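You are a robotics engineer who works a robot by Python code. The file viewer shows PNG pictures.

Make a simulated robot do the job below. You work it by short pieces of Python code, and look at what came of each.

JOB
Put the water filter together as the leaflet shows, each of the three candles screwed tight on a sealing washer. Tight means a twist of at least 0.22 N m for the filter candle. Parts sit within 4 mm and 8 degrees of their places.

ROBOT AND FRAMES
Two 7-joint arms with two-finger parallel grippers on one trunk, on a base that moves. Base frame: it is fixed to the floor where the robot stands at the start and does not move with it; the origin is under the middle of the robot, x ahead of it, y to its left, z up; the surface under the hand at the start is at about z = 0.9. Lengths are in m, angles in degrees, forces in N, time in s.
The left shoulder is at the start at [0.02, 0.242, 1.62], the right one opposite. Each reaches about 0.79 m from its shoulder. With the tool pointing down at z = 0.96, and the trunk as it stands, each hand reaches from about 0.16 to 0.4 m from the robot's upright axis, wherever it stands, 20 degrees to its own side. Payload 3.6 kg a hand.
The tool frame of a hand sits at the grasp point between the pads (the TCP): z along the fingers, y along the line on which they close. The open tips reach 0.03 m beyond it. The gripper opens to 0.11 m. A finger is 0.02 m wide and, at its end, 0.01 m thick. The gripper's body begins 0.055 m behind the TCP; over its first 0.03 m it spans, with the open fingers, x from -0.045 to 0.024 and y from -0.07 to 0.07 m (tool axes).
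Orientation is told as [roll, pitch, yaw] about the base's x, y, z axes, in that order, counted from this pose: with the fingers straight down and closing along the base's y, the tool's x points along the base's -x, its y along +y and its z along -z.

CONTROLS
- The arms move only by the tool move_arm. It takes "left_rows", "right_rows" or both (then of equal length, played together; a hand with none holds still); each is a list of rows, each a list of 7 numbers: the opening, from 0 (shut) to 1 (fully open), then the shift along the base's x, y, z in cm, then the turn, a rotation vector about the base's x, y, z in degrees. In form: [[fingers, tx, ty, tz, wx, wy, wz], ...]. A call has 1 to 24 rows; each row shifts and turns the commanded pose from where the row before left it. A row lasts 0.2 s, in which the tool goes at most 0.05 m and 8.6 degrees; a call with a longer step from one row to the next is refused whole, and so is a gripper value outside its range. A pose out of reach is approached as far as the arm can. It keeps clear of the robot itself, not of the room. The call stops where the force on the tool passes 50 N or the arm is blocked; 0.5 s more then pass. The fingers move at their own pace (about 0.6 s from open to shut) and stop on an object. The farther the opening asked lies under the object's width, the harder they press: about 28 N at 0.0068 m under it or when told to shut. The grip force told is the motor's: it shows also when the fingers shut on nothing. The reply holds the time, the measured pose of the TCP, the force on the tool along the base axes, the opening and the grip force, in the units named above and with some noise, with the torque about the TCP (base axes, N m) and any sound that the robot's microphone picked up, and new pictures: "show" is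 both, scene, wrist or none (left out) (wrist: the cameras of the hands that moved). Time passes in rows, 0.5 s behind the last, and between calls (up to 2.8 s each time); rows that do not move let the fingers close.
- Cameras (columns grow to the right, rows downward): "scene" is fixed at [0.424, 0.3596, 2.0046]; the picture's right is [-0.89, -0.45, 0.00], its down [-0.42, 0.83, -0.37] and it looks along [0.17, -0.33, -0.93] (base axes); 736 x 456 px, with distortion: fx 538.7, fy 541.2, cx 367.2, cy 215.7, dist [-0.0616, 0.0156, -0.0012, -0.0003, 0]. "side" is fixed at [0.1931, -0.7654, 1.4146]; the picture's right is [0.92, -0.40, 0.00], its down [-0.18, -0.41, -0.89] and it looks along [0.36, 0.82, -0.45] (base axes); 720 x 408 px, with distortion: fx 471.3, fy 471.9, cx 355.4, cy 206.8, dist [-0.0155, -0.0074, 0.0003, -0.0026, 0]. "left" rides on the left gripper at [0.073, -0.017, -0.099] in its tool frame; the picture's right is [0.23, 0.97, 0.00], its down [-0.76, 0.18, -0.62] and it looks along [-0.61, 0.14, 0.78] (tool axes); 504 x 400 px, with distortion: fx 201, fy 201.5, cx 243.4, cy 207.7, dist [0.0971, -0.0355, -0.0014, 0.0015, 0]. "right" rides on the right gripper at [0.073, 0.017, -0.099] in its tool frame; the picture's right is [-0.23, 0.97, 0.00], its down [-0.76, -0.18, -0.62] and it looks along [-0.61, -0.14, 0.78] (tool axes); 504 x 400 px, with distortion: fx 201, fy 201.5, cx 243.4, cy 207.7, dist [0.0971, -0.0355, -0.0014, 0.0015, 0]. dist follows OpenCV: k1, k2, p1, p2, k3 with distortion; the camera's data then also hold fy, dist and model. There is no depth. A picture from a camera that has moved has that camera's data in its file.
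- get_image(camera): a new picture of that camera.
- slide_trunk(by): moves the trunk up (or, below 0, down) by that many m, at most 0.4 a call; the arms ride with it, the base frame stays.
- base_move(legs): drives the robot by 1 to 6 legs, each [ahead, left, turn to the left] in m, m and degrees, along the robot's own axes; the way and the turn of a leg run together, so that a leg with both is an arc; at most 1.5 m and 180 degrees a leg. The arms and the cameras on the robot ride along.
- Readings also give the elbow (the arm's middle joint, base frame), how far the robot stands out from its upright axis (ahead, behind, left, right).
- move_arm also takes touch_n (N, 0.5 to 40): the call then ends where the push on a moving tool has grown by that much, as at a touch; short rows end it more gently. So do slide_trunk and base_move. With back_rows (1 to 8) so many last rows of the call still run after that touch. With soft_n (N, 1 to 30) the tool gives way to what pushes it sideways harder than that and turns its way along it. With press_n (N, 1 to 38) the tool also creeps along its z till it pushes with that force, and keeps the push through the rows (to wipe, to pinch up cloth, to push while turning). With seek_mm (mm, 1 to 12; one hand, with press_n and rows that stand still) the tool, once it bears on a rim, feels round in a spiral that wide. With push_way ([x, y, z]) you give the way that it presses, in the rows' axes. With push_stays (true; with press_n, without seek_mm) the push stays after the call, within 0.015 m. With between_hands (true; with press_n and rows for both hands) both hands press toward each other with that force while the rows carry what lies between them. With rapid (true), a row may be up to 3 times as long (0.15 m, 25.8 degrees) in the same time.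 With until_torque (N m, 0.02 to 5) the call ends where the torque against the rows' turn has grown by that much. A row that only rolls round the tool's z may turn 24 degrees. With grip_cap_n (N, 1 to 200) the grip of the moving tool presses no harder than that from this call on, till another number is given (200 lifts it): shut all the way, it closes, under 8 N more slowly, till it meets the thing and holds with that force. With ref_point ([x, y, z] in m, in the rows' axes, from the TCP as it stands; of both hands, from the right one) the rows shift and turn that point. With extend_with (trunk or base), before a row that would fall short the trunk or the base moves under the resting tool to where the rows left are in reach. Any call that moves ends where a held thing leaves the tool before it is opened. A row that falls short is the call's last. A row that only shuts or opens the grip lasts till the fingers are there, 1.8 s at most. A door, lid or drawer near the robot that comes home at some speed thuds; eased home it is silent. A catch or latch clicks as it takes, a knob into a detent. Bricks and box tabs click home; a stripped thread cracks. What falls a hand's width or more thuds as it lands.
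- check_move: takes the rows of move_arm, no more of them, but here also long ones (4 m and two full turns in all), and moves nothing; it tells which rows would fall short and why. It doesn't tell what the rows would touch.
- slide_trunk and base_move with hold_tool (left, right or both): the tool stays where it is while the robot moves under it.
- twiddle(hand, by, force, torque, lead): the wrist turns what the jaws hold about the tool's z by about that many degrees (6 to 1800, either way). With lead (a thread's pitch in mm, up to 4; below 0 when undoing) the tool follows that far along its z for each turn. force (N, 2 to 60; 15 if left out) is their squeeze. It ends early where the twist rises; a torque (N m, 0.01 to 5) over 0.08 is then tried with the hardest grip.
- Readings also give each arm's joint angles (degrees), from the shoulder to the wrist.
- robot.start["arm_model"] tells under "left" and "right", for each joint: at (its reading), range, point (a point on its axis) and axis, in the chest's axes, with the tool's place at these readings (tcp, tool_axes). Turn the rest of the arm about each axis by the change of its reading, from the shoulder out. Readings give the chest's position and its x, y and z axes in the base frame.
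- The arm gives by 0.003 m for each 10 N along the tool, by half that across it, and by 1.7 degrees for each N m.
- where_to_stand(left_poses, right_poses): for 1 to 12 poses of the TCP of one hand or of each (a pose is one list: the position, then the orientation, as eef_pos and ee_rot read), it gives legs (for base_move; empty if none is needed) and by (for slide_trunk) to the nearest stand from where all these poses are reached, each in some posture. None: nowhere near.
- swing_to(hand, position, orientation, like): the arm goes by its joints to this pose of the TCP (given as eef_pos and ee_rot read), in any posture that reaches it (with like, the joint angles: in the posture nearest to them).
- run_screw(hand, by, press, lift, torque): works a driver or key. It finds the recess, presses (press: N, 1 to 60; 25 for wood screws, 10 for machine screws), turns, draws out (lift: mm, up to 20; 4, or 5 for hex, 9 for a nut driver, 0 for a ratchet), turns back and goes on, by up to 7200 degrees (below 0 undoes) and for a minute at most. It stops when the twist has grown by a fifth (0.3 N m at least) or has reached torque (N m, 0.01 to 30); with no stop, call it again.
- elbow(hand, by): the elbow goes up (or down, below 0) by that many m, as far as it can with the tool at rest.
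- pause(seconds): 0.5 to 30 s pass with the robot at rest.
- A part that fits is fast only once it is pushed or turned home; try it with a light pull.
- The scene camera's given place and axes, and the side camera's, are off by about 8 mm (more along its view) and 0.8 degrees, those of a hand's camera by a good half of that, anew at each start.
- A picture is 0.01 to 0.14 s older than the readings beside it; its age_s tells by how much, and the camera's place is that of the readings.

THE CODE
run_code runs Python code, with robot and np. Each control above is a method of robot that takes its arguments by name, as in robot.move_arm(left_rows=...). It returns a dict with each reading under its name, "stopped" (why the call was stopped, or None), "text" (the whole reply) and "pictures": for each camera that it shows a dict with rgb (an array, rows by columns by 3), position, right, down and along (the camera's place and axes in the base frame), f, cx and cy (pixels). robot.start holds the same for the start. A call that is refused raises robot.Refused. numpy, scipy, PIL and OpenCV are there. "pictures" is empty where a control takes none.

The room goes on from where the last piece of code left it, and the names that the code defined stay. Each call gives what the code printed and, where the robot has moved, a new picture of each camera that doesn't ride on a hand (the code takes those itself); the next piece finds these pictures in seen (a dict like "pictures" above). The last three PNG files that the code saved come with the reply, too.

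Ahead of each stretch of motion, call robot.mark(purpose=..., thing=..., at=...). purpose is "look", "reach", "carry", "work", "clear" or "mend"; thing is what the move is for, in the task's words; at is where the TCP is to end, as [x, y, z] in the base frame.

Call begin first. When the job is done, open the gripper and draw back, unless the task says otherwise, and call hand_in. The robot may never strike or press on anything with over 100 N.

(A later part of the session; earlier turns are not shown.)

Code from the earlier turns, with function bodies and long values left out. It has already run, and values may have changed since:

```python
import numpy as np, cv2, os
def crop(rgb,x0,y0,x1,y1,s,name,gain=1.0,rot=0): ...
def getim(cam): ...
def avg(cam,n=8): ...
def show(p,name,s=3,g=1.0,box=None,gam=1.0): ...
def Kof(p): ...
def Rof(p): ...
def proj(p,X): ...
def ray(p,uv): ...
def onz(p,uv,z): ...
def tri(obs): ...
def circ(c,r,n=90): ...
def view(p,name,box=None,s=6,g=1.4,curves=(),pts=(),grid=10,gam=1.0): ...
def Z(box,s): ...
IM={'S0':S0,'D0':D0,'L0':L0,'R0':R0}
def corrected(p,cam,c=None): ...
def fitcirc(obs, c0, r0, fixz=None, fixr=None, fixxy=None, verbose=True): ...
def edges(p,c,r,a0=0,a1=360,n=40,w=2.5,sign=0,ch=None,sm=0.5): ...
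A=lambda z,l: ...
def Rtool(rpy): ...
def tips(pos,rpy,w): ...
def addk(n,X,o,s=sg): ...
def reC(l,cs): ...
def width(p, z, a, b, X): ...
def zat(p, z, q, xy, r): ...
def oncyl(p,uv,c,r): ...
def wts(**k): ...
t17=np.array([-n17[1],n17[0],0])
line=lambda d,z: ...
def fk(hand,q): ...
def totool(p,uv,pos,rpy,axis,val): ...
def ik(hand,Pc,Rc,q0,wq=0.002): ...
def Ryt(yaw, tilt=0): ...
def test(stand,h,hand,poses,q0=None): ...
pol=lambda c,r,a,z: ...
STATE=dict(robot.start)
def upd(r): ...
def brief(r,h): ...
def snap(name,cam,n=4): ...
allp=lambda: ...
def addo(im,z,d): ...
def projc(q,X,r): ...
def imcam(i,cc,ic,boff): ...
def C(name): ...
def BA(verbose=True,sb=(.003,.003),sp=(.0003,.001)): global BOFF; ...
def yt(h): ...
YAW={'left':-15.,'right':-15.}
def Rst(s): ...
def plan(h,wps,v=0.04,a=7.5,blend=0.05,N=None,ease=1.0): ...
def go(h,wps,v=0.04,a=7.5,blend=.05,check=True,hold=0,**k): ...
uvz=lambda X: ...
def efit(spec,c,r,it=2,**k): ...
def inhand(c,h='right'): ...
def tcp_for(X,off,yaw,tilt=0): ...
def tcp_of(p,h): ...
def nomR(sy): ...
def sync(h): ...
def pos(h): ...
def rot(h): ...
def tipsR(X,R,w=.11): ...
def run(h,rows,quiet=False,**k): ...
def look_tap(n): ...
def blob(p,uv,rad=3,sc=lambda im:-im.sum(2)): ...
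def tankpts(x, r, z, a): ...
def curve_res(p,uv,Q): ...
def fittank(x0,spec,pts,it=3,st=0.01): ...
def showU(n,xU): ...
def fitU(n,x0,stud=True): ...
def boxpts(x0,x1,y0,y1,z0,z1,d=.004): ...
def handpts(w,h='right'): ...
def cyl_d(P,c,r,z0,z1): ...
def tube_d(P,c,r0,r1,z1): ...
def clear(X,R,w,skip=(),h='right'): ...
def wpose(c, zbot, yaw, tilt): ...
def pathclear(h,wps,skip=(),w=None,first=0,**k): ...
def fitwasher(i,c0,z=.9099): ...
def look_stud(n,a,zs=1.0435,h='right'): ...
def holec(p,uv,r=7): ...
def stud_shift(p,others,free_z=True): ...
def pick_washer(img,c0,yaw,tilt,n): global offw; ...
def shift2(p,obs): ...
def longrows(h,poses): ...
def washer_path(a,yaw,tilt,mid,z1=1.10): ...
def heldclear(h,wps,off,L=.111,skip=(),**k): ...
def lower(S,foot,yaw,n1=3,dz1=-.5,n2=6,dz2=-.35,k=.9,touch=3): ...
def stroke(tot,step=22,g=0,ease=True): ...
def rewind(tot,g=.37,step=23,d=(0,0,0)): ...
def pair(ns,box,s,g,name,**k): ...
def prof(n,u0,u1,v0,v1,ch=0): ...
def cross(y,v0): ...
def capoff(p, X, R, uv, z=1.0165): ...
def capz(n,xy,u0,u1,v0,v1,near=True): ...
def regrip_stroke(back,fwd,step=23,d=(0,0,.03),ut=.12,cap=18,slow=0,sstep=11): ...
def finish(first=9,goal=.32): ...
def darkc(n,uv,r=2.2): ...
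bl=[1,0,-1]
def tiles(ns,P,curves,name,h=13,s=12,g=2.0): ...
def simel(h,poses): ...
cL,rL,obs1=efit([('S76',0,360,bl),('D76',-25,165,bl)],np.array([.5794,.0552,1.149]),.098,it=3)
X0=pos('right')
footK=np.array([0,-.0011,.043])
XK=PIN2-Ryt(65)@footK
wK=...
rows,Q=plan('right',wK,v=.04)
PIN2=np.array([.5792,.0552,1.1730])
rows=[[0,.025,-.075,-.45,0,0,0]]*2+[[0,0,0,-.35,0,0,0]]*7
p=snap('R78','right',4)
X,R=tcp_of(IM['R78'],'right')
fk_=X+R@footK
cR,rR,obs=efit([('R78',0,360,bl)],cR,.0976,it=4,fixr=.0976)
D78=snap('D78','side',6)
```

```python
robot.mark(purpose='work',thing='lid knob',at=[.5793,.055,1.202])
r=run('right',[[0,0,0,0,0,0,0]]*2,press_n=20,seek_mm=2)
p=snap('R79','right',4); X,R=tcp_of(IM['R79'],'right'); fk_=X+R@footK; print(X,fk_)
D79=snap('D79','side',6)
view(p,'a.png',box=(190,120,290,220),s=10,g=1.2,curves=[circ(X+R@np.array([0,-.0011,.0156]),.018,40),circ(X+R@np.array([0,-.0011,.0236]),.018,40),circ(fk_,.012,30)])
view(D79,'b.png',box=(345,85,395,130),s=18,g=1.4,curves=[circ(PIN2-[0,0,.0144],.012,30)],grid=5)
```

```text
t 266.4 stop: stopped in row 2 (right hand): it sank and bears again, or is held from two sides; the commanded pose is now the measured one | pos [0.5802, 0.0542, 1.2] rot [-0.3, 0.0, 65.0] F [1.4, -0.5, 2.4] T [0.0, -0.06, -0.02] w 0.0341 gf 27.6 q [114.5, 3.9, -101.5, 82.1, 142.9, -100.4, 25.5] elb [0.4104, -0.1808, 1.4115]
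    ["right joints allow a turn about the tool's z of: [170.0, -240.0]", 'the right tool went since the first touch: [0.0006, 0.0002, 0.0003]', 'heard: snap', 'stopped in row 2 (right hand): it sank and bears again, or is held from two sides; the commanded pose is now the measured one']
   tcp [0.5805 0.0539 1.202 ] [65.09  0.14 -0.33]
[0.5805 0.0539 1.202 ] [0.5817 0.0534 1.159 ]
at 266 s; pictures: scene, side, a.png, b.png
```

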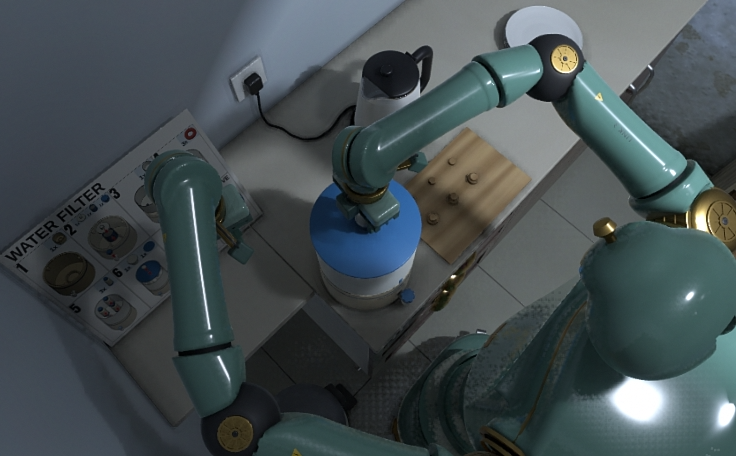

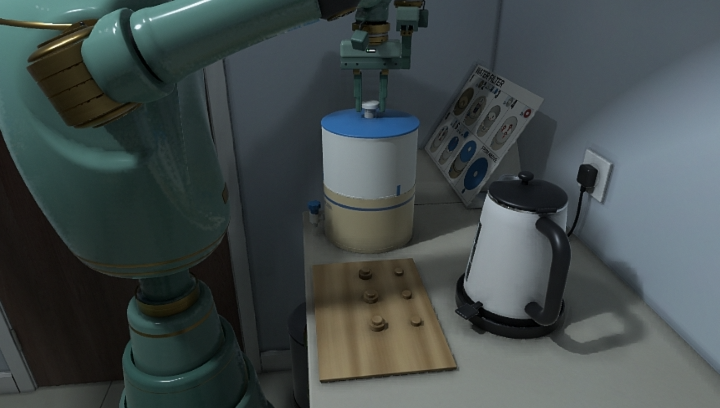

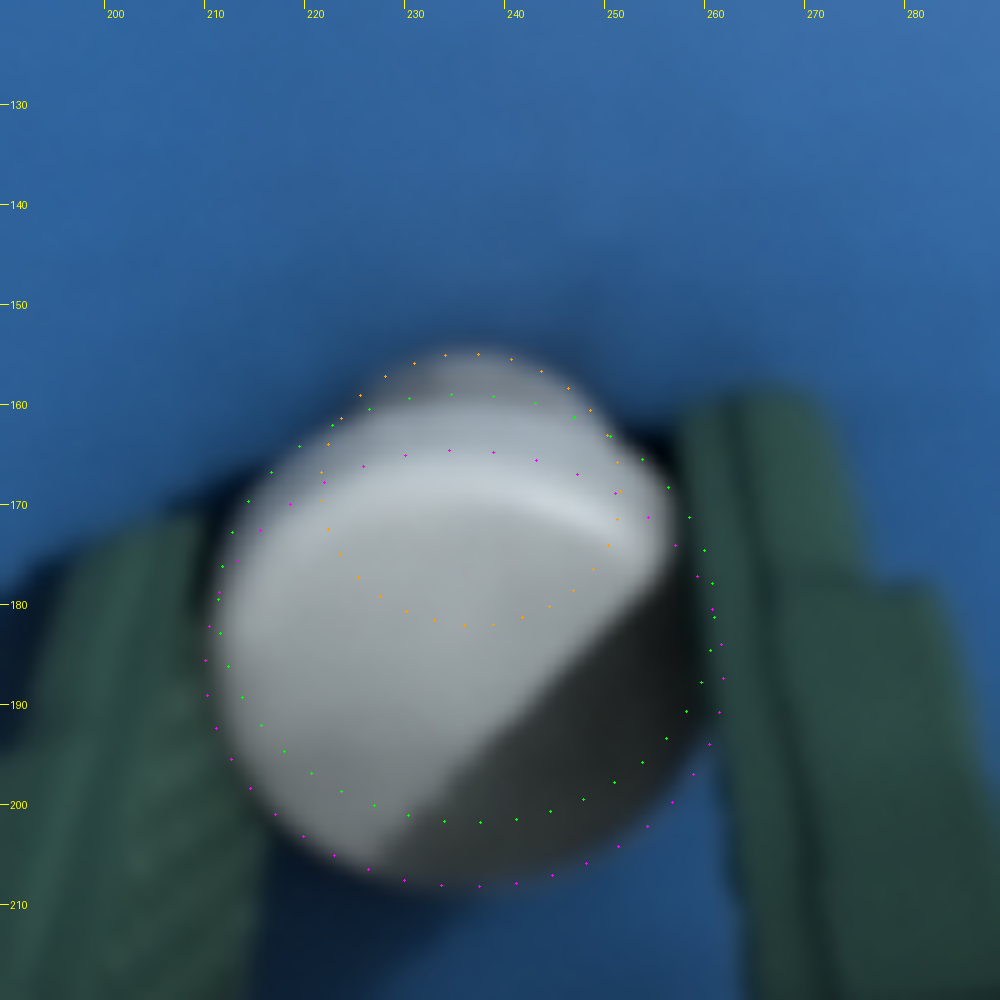

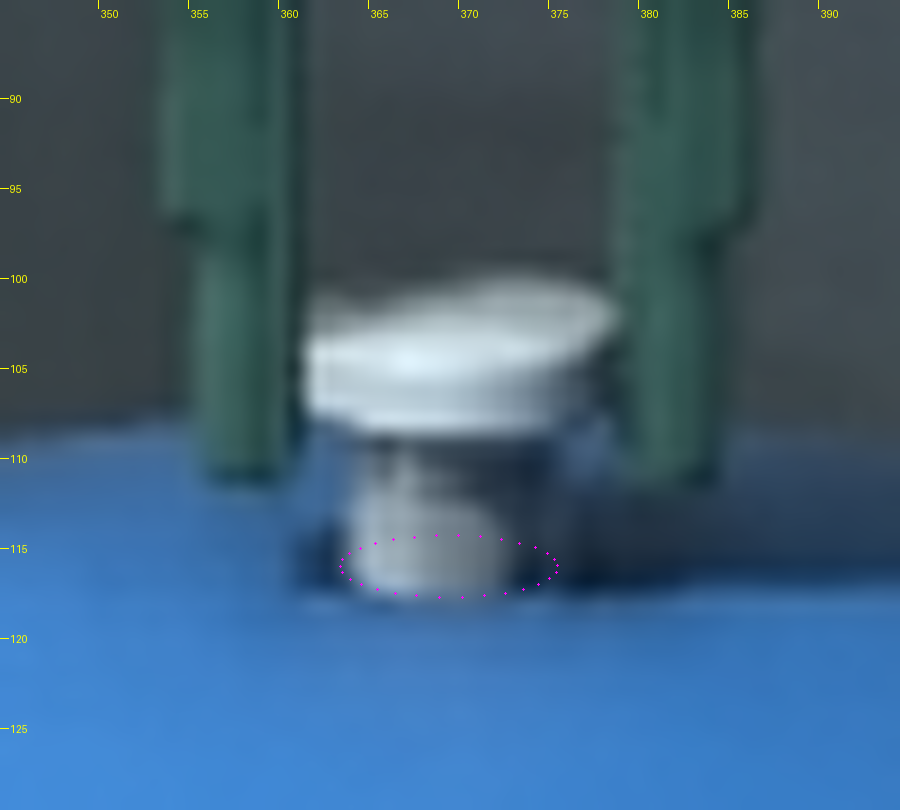

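```python
robot.mark(purpose='clear',thing='lid knob',at=[.50,-.15,1.27])
r=run('right',[[.52,0,0,0,0,0,0]])
r=go('right',[dict(d=[0,0,.06],g=.6,b=.025),dict(p=[.50,-.15,1.27],g=.6)],v=.04)
S80=snap('S80','scene',6); D80=snap('D80','side',6)
cL2,rL2,obs1=efit([('S80',0,360,bl),('D80',-25,165,bl)],cL,.0976,it=3)
pair(('D62','D80'),(300,90,425,258),6,1.4,'a.png')
pair(('S0','S80'),(150,0,600,350),2,1.3,'b.png',grid=50)
p=snap('L80','left',3); p2=snap('R80','right',3)
pair(('L80','R80'),(0,0,504,300),2,1.2,'c.png',grid=50)
```

```text
t 266.9 stop: None | pos [0.5811, 0.0537, 1.2005] rot [-0.2, 0.0, 65.0] F [-0.3, -0.6, -0.1] T [-0.03, 0.0, 0.0] w 0.0573 gf 0.1 q [114.4, 3.9, -101.6, 82.0, 142.9, -100.4, 25.4] elb [0.4104, -0.1808, 1.4115]
    ["right joints allow a turn about the tool's z of: [170.0, -240.0]"]
   tcp [0.5801 0.0539 1.2004] [65.02  0.13 -0.21]
t 269.0 stop: None | pos [0.5034, -0.1488, 1.272] rot [0.0, -0.2, 65.2] F [0.7, 0.4, -0.1] T [-0.02, 0.03, -0.01] w 0.0651 gf 0.1 q [124.9, 40.8, -101.4, 105.1, 152.5, -113.7, 19.8] elb [0.2904, -0.3408, 1.4332]
    ["right joints allow a turn about the tool's z of: [180.0, -220.0]"]
   tcp [ 0.5035 -0.1502  1.2714] [65.13  0.17 -0.06]
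   err mm [ 3.5 -0.2  1.4] rows 8
c [0.5789 0.0552 1.1491] r 0.0975 rms 0.15
at 269 s; pictures: scene, side, a.png, b.png
```

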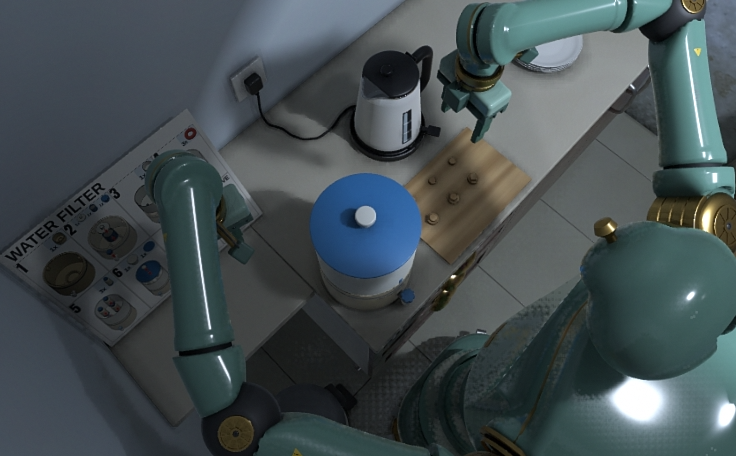

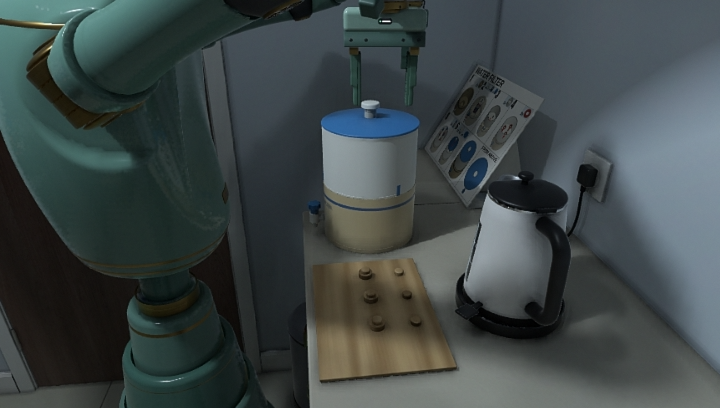

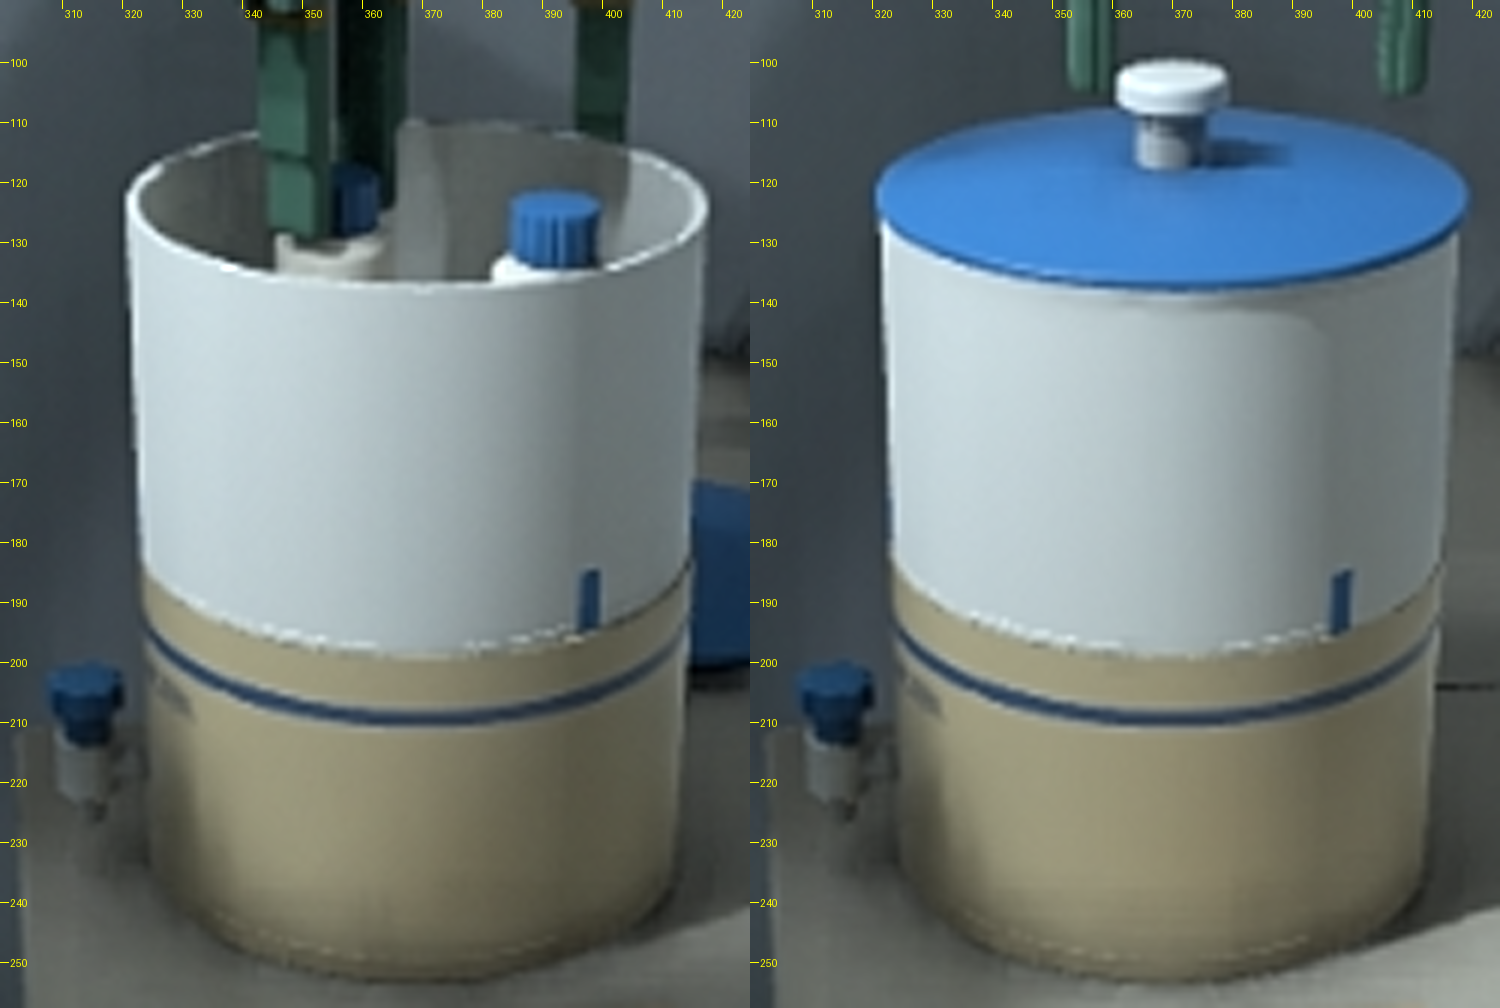

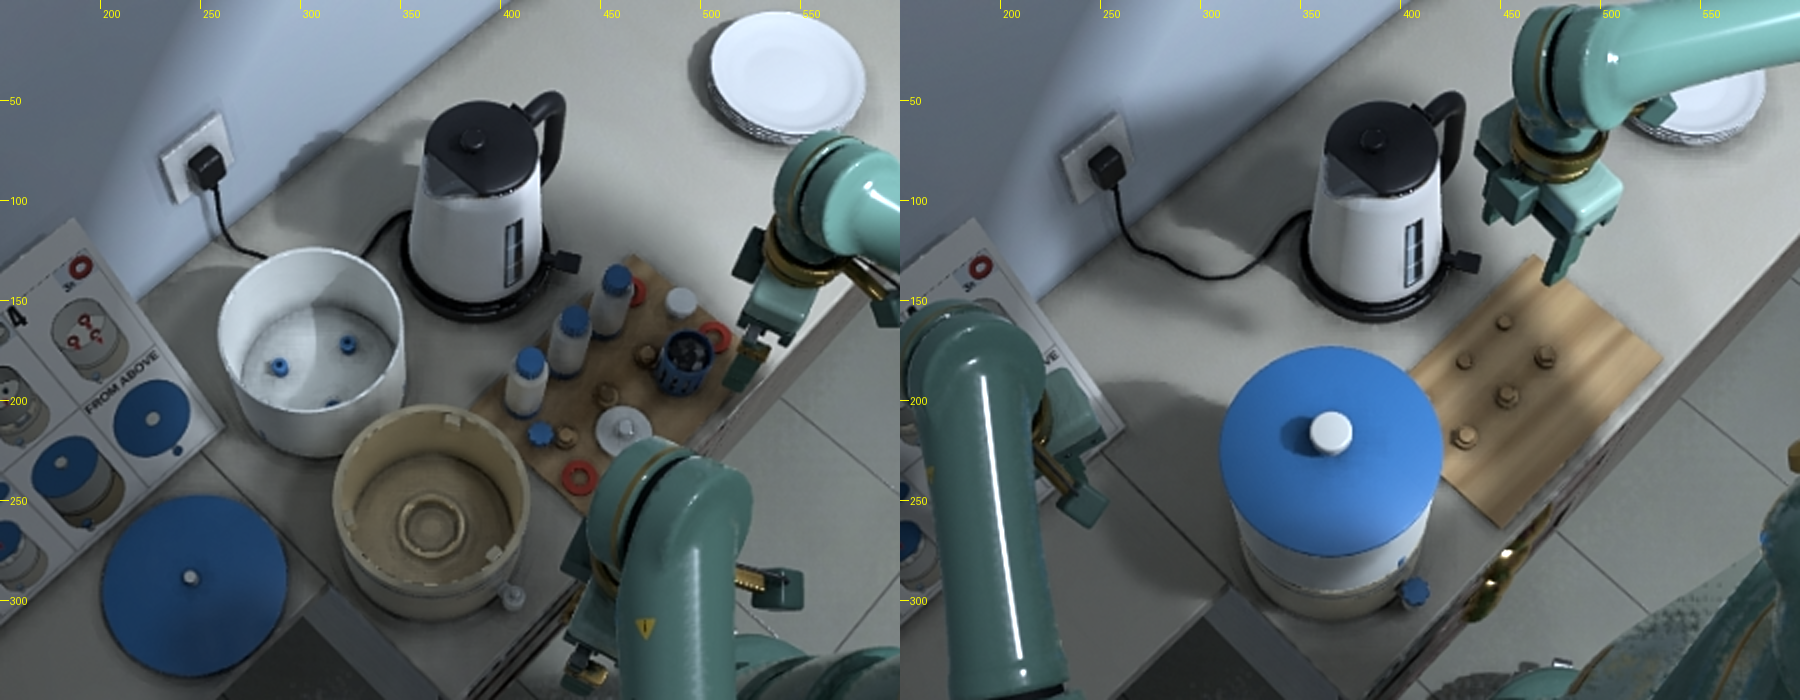

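Request:
hand_in()

```text
Handed in.
```

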